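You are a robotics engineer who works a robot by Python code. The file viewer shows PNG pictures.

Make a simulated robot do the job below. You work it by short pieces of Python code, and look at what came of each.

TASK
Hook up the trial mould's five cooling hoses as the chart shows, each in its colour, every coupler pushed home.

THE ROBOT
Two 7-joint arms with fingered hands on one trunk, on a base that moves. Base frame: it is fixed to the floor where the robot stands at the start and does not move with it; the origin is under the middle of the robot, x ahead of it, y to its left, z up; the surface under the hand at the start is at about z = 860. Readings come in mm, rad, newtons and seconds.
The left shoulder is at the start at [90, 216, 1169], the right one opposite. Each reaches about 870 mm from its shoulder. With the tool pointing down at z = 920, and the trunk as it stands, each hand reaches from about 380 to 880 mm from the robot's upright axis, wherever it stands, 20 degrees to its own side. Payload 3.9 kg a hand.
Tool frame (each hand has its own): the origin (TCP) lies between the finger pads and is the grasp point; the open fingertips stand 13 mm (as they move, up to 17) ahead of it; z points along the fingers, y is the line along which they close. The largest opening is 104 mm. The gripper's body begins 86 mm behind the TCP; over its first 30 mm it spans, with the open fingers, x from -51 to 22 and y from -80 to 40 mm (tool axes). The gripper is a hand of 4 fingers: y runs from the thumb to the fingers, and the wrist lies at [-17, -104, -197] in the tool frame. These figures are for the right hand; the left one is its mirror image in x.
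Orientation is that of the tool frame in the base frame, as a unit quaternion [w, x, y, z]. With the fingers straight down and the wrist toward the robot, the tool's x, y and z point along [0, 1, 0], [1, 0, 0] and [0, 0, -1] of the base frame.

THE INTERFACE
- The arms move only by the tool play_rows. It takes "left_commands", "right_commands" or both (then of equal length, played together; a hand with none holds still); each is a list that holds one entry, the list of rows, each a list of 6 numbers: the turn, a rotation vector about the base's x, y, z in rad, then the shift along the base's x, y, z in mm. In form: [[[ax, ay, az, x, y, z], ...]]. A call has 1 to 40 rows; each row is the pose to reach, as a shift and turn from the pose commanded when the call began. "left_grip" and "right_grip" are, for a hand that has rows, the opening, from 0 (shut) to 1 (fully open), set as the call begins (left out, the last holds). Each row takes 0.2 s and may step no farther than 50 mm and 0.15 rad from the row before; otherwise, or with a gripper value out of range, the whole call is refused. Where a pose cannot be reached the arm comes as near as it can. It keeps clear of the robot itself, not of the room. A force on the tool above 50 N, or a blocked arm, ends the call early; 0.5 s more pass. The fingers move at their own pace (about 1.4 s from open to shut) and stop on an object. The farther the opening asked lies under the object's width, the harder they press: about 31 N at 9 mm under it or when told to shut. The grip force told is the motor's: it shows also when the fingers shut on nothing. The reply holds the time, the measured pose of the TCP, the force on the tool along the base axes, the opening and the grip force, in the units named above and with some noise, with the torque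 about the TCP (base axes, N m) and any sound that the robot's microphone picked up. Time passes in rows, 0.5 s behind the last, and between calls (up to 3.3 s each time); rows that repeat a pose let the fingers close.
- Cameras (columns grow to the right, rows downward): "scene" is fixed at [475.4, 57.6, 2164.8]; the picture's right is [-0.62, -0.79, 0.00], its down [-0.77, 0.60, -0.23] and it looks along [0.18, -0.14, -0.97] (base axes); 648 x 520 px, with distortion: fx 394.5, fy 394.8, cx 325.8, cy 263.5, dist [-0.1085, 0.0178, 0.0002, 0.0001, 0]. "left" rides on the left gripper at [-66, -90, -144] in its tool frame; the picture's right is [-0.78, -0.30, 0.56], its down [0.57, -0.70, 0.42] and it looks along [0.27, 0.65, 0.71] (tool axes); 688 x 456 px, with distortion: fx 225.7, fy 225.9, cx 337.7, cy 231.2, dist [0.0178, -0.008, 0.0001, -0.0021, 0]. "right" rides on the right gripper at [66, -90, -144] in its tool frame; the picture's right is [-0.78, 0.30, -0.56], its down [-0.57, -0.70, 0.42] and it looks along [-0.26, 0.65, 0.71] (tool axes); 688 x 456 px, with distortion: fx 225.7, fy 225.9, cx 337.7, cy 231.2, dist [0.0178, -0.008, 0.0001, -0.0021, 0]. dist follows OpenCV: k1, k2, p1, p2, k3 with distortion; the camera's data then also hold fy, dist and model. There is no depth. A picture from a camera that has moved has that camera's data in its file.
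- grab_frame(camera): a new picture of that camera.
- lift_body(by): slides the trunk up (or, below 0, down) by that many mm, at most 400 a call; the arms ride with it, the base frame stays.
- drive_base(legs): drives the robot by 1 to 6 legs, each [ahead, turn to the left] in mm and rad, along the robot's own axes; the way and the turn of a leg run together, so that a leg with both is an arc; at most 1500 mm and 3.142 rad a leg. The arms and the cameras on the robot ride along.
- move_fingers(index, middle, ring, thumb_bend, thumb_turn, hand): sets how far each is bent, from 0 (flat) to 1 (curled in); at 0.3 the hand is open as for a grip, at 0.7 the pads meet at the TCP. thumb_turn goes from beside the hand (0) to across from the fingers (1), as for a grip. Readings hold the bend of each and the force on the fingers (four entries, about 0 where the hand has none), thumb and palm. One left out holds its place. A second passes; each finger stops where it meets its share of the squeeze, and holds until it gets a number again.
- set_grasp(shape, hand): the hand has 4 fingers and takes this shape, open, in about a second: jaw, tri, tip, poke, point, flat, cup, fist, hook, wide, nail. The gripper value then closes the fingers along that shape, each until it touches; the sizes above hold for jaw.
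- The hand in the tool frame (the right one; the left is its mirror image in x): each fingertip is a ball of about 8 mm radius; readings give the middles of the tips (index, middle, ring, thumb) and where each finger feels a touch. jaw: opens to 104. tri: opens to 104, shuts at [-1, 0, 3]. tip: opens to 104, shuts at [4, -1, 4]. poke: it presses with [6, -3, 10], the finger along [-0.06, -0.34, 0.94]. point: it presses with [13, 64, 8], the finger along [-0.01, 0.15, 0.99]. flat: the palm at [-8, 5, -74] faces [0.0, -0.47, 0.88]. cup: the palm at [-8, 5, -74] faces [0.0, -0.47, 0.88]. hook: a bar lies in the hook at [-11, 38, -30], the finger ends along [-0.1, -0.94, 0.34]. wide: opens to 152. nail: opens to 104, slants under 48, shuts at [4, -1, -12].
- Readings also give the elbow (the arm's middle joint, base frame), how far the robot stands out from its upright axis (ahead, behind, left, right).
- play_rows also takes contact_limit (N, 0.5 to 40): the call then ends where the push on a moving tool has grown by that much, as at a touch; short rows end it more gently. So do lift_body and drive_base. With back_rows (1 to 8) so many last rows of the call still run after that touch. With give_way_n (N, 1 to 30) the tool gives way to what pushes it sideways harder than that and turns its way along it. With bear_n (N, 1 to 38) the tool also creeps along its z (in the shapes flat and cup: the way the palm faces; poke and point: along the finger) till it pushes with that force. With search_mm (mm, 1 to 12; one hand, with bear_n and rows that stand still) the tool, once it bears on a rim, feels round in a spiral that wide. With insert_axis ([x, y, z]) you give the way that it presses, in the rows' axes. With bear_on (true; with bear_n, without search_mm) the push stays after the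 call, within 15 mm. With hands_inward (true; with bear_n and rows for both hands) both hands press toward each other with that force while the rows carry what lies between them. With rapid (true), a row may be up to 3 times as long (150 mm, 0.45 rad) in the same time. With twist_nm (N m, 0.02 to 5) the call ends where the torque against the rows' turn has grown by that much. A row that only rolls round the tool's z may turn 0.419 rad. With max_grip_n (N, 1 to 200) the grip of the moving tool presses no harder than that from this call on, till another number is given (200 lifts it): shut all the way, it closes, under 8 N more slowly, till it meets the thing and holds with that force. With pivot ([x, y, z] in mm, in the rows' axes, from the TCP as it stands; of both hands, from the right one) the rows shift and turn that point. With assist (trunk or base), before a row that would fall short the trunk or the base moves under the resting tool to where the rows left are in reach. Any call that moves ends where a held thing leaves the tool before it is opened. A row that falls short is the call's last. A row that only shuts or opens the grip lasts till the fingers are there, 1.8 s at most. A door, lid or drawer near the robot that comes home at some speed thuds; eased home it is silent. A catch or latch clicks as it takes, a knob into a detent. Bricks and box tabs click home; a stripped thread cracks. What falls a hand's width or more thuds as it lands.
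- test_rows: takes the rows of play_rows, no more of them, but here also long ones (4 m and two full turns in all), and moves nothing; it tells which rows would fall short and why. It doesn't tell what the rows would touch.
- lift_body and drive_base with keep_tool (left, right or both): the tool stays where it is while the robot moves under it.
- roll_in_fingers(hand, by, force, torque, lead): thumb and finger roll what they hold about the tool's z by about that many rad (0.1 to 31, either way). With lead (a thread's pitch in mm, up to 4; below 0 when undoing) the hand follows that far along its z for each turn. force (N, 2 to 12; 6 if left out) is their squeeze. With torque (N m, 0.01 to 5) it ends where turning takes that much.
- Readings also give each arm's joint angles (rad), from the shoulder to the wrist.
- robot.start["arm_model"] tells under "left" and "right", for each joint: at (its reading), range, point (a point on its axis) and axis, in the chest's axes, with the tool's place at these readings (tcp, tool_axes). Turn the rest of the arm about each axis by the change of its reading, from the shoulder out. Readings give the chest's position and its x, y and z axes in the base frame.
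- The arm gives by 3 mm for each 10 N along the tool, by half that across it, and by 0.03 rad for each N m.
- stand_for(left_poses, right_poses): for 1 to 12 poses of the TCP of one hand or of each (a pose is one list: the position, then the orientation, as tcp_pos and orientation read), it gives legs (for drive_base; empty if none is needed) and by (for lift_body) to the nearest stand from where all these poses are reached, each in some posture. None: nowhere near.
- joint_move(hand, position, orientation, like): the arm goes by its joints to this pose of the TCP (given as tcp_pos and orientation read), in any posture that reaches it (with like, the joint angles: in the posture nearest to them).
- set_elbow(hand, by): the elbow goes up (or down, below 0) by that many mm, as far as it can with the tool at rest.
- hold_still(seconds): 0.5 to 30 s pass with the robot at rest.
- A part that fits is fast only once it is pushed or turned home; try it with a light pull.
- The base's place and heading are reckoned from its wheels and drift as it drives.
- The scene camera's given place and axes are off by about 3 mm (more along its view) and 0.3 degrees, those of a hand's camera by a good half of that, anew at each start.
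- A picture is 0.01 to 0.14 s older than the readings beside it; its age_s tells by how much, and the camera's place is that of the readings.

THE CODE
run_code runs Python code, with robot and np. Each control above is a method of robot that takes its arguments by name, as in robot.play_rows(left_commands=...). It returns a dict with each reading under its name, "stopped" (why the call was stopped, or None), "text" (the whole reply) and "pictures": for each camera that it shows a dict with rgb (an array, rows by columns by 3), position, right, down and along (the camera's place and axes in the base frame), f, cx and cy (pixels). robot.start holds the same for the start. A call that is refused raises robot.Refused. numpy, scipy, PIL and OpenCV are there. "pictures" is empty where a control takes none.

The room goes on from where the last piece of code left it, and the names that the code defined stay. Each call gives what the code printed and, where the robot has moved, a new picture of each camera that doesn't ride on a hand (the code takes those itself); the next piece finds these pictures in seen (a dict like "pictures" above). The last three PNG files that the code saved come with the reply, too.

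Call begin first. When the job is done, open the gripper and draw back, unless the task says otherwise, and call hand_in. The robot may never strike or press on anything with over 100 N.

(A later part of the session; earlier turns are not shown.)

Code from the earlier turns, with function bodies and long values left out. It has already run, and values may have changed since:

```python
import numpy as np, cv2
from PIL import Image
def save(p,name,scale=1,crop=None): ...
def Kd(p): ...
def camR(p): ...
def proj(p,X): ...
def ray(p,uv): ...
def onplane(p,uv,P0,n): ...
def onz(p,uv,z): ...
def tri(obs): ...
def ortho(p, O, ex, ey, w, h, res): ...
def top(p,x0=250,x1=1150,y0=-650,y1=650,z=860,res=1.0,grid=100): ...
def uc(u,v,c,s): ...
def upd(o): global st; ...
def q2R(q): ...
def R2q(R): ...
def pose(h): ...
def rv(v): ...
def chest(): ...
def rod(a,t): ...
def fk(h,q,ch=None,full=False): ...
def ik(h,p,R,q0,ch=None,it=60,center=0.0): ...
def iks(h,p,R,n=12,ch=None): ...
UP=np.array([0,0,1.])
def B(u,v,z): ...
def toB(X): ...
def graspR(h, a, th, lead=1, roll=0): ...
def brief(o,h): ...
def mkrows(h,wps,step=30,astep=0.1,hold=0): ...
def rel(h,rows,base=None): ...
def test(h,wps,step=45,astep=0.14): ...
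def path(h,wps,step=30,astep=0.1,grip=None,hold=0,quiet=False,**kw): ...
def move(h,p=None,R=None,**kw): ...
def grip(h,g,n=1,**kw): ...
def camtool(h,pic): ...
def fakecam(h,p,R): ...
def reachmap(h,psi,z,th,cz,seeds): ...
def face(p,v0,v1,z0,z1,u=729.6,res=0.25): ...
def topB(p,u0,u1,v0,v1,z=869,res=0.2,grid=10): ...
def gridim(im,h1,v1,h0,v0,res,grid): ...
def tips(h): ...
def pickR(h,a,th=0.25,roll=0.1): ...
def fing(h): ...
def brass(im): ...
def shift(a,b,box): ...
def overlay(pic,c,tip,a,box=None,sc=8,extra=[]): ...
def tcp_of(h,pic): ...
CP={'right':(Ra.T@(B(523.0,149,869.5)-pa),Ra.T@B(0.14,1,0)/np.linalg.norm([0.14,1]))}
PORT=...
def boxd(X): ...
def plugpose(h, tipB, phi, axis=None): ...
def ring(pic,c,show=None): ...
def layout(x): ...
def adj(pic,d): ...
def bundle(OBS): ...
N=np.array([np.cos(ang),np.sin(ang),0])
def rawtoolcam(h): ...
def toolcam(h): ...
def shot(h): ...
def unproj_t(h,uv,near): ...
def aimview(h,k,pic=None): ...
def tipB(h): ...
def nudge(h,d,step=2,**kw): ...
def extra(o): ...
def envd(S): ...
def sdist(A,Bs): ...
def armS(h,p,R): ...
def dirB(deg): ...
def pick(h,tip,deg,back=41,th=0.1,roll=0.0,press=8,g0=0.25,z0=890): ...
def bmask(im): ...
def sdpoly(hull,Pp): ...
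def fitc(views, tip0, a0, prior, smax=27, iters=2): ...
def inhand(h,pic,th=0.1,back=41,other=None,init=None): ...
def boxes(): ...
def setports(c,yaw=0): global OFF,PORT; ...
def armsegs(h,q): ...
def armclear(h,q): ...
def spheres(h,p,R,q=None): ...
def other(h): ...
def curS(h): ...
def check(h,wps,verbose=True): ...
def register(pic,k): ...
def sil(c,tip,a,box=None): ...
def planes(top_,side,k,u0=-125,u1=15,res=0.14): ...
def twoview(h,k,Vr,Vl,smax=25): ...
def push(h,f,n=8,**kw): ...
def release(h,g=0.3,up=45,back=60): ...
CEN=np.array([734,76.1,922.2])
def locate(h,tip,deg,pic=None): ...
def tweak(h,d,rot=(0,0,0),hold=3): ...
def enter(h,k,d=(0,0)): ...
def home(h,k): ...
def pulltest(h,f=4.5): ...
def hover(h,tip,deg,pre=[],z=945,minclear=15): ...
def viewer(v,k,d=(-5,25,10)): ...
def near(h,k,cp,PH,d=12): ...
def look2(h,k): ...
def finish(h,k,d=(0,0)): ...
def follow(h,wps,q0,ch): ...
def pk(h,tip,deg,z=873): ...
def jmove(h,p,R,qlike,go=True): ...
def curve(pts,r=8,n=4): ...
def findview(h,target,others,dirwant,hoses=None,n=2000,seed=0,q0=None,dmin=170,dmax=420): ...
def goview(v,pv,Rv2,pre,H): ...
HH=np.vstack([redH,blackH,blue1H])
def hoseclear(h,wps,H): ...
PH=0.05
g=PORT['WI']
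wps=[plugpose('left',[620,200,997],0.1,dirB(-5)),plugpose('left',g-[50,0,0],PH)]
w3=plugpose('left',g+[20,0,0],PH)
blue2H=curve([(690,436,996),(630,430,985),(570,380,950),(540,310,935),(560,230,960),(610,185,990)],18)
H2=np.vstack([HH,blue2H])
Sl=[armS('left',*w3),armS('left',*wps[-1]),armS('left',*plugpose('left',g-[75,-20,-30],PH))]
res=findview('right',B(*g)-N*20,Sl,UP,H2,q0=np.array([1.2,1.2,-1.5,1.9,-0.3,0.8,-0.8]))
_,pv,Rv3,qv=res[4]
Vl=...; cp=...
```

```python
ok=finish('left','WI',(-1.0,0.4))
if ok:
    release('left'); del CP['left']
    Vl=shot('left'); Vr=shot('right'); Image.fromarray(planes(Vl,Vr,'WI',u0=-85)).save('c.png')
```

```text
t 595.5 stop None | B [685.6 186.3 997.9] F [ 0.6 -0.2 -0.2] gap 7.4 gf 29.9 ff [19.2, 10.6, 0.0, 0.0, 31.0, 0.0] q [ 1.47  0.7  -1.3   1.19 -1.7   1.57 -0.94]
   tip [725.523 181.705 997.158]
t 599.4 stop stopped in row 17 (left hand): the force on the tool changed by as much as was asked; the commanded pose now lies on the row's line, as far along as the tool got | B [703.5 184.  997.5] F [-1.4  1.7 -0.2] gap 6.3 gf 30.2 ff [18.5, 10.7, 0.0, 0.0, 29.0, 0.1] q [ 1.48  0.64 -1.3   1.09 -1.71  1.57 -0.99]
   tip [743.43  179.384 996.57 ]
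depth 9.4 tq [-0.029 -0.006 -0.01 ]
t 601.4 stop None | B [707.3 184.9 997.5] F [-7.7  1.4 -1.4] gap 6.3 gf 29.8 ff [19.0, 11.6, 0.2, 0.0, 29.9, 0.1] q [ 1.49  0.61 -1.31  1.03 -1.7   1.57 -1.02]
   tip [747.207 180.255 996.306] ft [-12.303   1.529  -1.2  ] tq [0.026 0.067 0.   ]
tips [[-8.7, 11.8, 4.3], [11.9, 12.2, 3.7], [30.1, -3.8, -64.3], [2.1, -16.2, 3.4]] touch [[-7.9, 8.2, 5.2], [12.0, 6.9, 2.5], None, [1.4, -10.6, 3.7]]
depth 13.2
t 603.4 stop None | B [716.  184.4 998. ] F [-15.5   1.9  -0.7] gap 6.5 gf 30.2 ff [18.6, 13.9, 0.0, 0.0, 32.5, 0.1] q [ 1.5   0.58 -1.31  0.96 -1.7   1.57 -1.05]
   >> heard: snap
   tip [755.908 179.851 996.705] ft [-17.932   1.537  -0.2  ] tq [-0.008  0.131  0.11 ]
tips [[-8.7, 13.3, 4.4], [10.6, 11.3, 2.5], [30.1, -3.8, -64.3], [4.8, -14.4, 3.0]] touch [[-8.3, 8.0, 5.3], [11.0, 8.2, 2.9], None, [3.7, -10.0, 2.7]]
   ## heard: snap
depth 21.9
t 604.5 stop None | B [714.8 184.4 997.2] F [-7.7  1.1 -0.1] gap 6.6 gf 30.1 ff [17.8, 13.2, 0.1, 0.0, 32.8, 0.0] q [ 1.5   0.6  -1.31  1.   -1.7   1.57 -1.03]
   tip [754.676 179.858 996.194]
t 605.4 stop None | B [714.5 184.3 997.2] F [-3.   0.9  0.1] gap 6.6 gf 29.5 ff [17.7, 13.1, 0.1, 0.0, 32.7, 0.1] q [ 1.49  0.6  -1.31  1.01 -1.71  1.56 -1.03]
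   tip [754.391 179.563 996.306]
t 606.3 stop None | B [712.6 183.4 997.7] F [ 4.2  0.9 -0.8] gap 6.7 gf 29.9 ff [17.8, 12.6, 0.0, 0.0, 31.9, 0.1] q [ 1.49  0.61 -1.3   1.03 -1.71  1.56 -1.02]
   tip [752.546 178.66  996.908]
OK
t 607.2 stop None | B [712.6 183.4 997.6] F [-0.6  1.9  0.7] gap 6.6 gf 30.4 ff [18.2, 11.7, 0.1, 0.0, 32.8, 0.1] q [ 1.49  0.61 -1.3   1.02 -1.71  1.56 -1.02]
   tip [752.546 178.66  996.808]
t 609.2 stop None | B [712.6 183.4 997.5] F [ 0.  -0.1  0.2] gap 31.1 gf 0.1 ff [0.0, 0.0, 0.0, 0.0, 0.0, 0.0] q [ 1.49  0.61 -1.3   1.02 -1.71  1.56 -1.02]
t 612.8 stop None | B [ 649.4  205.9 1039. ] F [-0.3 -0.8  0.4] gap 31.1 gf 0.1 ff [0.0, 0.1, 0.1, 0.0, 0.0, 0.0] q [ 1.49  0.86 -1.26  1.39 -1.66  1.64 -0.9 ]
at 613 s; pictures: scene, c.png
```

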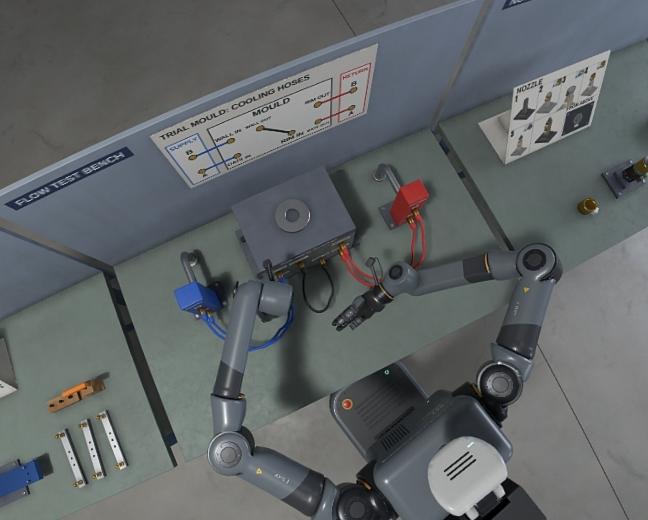

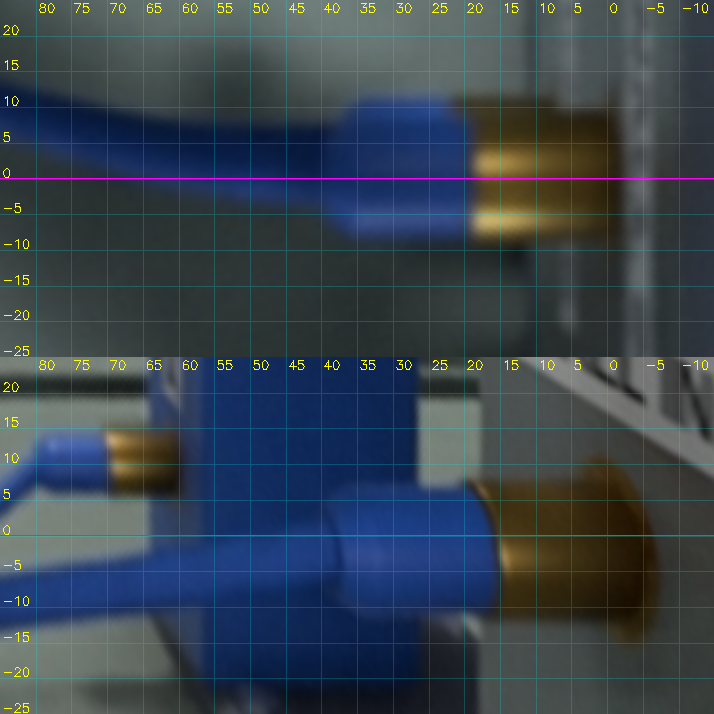

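```python
pl,Rl=pose('left'); path('left',[(pl+B(-30,20,70),Rl)],step=30)
pr,Rr_=pose('right'); wl=[(pr+B(0,-30,90),Rr_),(B(570,-60,1170),rv([0,0,-0.5])@Rr_)]; check('right',wl); path('right',wl,step=35)
o=upd(robot.drive_base(legs=[[-90,0]])); brief(o,'left')
wl=[(B(470,300,1150),pickR('left',dirB(-75),0.1,0))]; r_=check('left',wl)
if r_[:,2:].min()>40: path('left',wl,step=35,hold=2)
wl=[(B(470,-170,1130),pickR('right',dirB(70),0.1,0))]; r_=check('right',wl)
if r_[:,2:].min()>40: path('right',wl,step=35,hold=2)
Vl=shot('left');Vr=shot('right'); save(Vl,'a.png',2); save(Vr,'b.png',2)
Image.fromarray(topB(shot('scene'),450,900,-450,600,z=940,res=0.75,grid=1000)).save('c.png')
```

```text
t 614.0 stop None | B [ 618.8  224.5 1108. ] F [-0.8 -1.6  0.7] gap 31.1 gf 0.0 ff [0.0, 0.1, 0.0, 0.0, 0.0, 0.0] q [ 1.55  0.99 -1.2   1.5  -1.58  1.75 -0.9 ]
err 0.0 margin 0.17 armclear 139.0 camclear 99.0 other arm 139.0 q [ 1.696  2.162 -2.05   2.345 -0.272  0.613 -1.591]
t 616.6 stop None | B [ 569.5  -58.9 1169.7] F [-0.1  0.6 -0.1] gap 19.7 gf 0.1 ff [0.1, 0.0, 0.0, 0.0, 0.0, 0.0] q [ 1.68  2.17 -2.04  2.35 -0.27  0.61 -1.59]
t 618.1 stop None | B [ 526.8  204.4 1107.6] F [-1.4 -0.8  0.3] gap 31.1 gf 0.0 ff [0.1, 0.1, 0.0, 0.0, 0.0, 0.0] q [ 1.55  0.99 -1.2   1.5  -1.58  1.74 -0.9 ]
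err 0.0 margin 0.28 armclear 251.0 camclear 249.0 other arm 236.0 q [ 1.419  1.601 -1.073  1.99  -1.646  1.202 -2.253]
t 621.4 stop None | B [ 474.5  300.2 1148.9] F [ 0.  -0.1  0.1] gap 31.1 gf 0.0 ff [0.1, 0.0, 0.0, 0.0, 0.2, 0.0] q [ 1.4   1.6  -1.05  1.99 -1.65  1.21 -2.25]
   off by 4.6 0.006
err 0.0 margin 0.14 armclear 280.0 camclear 266.0 other arm 268.0 q [ 1.8    1.975 -1.455  2.374 -1.724  1.383 -1.744]
t 626.1 stop None | B [ 470.7 -169.2 1131. ] F [-0.1 -0.1  0.2] gap 19.7 gf 0.1 ff [0.0, 0.1, 0.1, 0.1, 0.0, 0.0] q [ 1.7   1.98 -1.35  2.37 -1.71  1.38 -1.75]
at 626 s; pictures: scene, a.png, b.png, c.png
```

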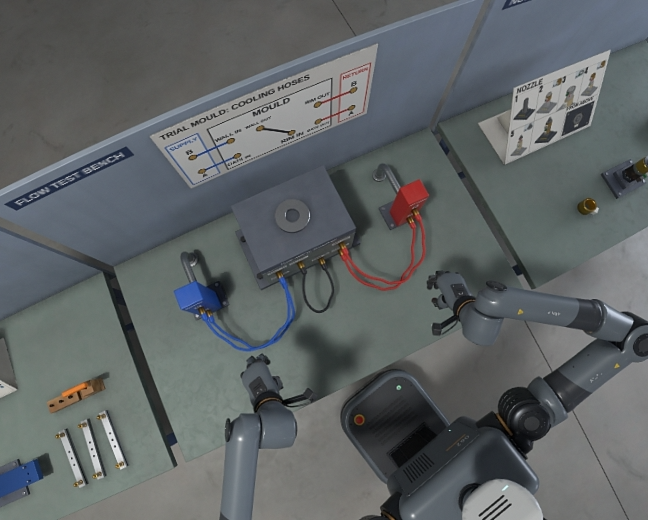

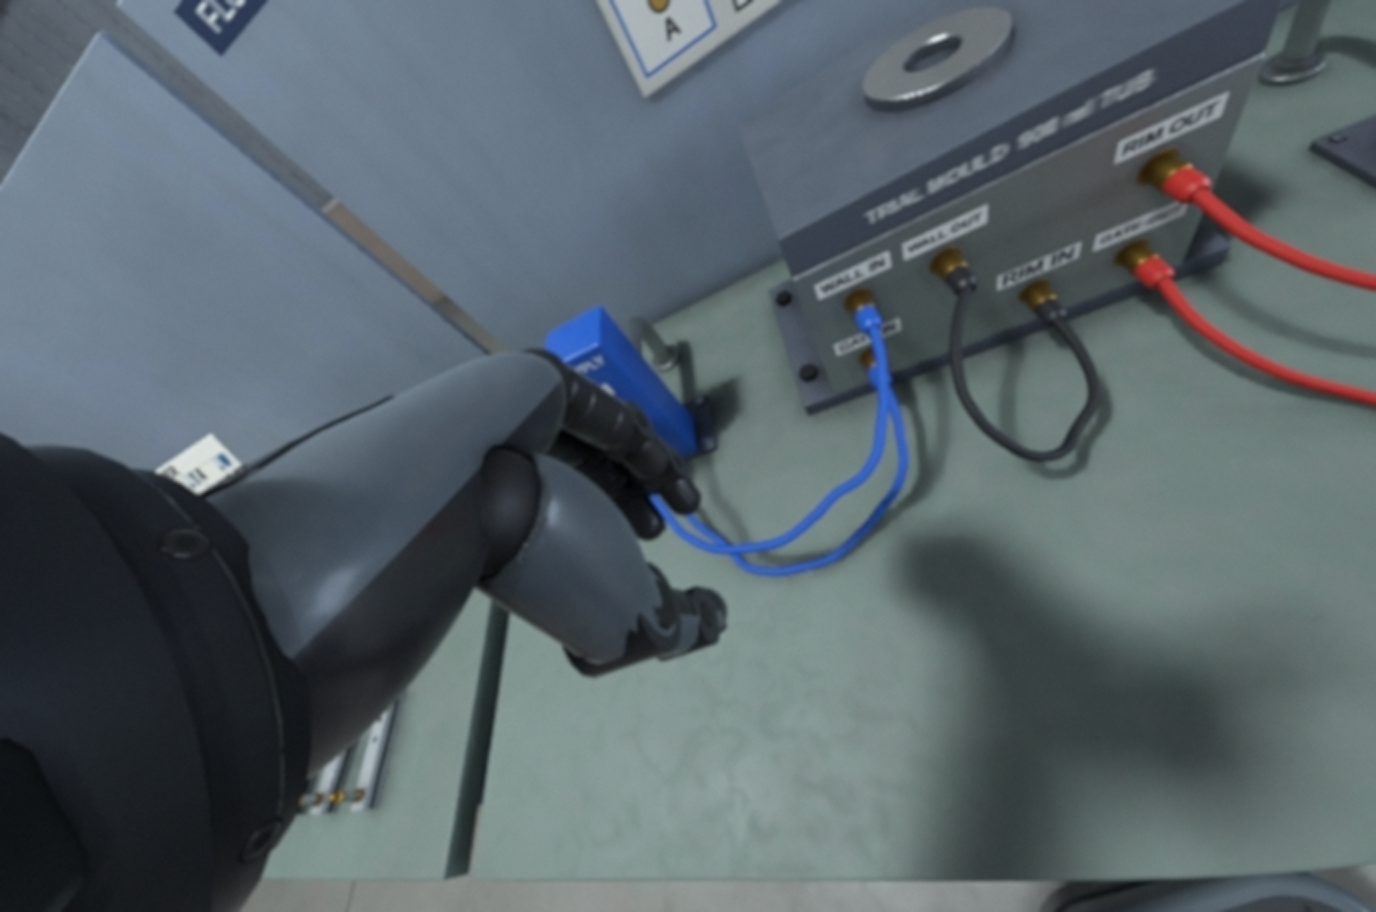

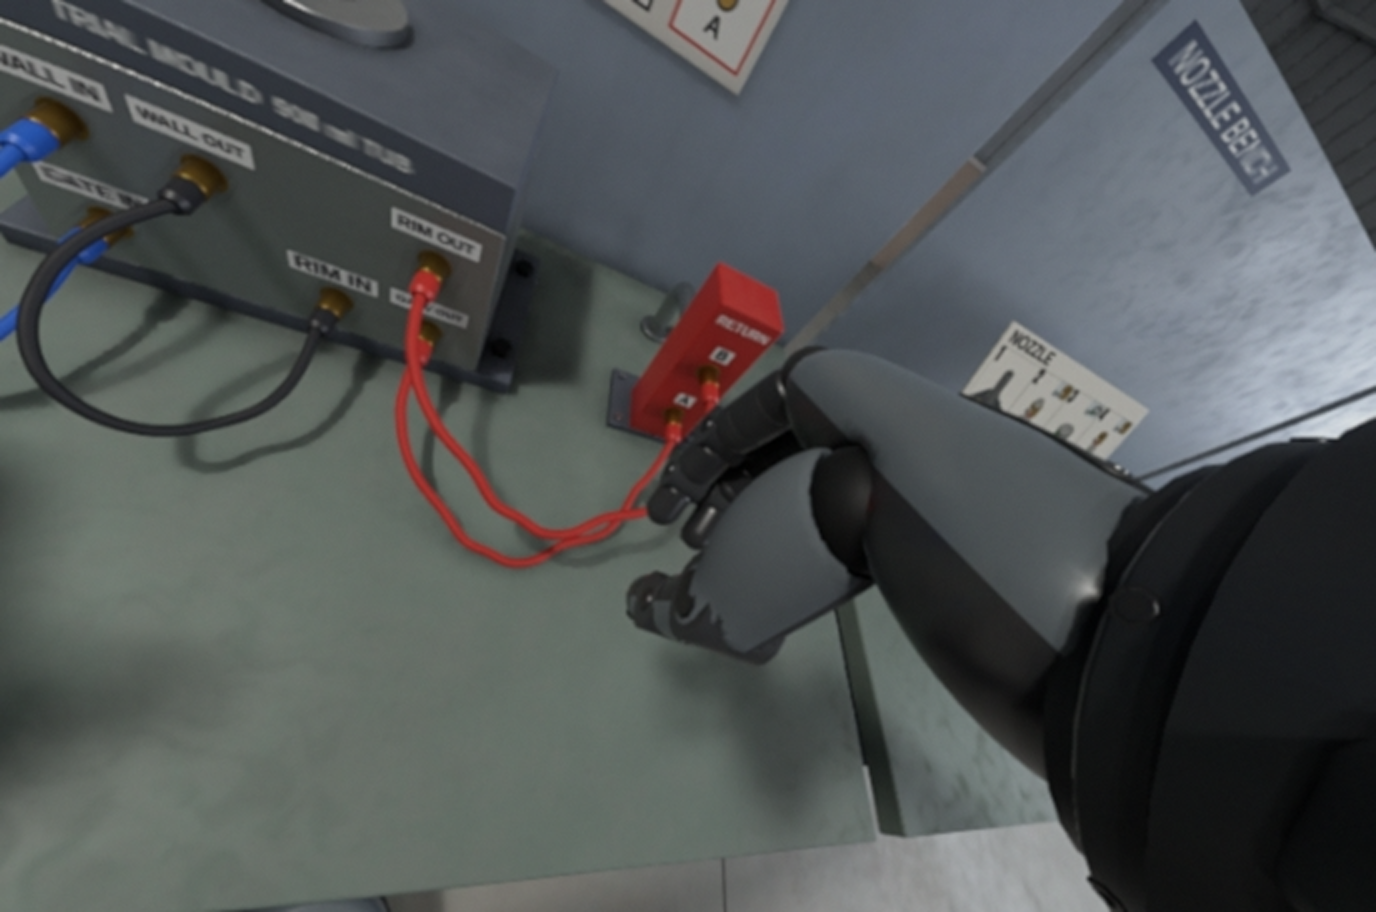

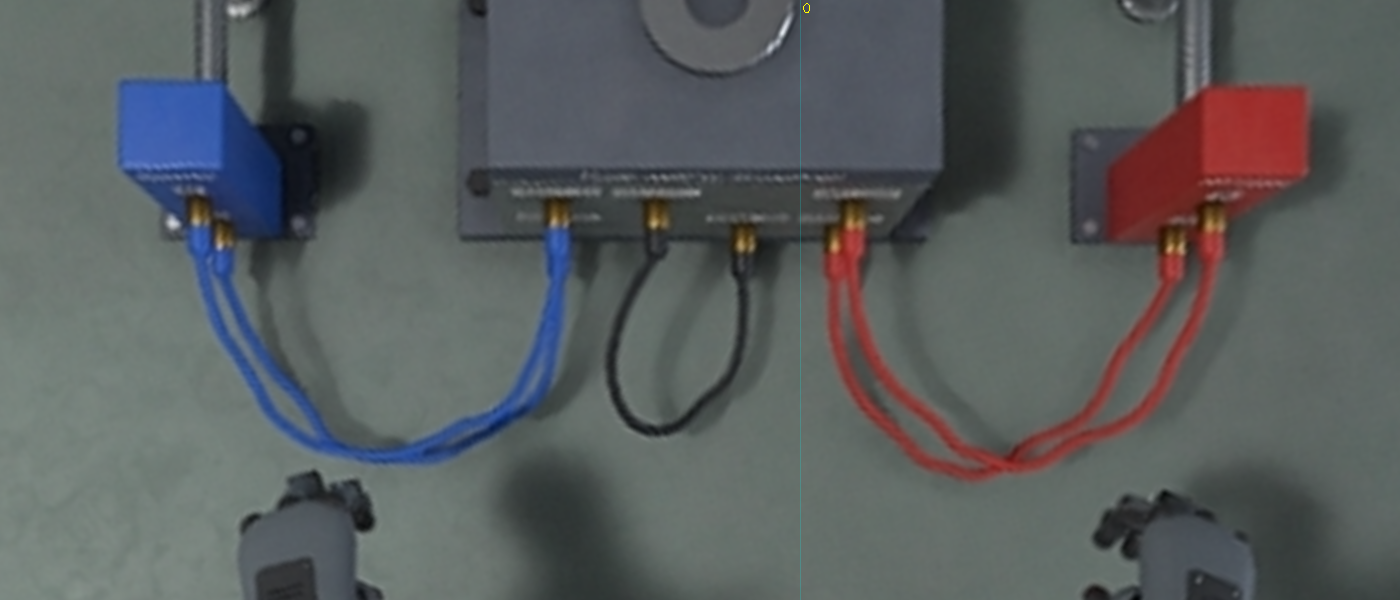

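```python
rows=[[0,0,0,0,0,20.*i] for i in range(1,4)]
o=upd(robot.play_rows(left_commands=[rows],right_commands=[rows],left_grip=1.0,right_grip=1.0))
o=upd(robot.hold_still(seconds=5)); brief(o,'left'); brief(o,'right')
Sf=shot('scene'); Image.fromarray(topB(Sf,450,900,-450,600,z=940,res=0.75,grid=1000)).save('c.png')
```

```text
t 632.3 stop None | B [ 473.4  300.9 1208.7] F [ 0.  0. -0.] gap 100.8 gf 0.1 ff [0.1, 0.0, 0.0, 0.0, 0.0, 0.1] q [ 1.48  1.57 -0.99  1.9  -1.58  1.34 -2.31]
t 632.3 stop None | B [ 470.3 -169.7 1189.9] F [ 0.  -0.1 -0. ] gap 103.1 gf 0.1 ff [0.0, 0.1, 0.0, 0.0, 0.0, 0.0] q [ 1.77  1.96 -1.25  2.27 -1.59  1.5  -1.83]
at 632 s; pictures: scene, c.png
```

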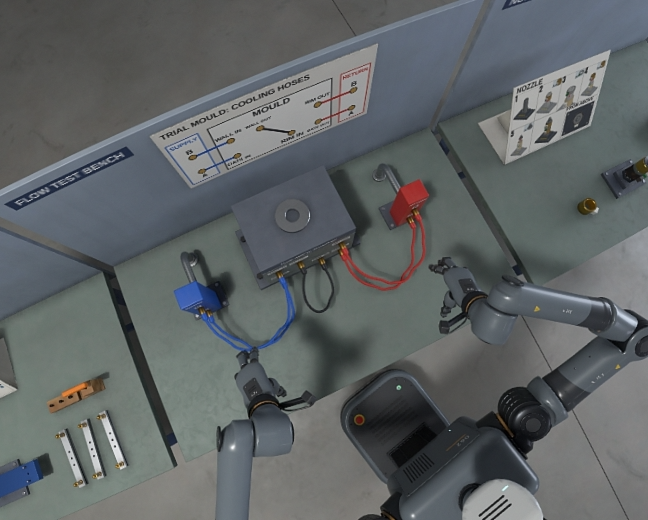

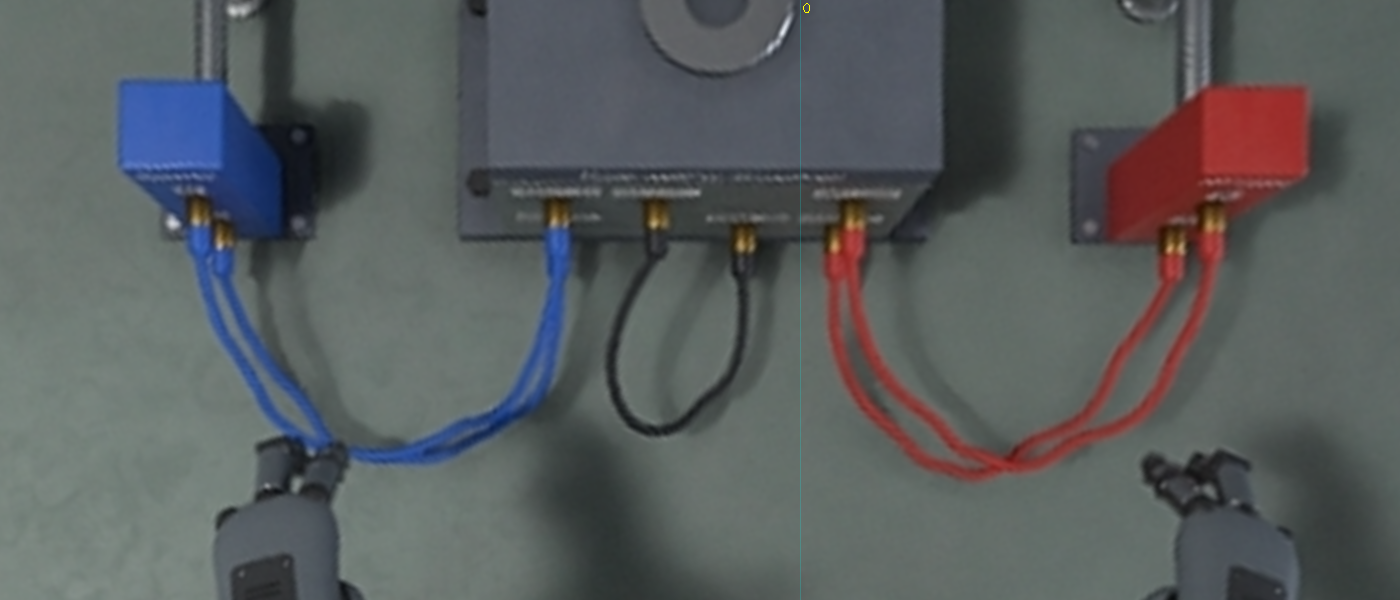

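Request:
hand_in()

```text
Handed in.
```

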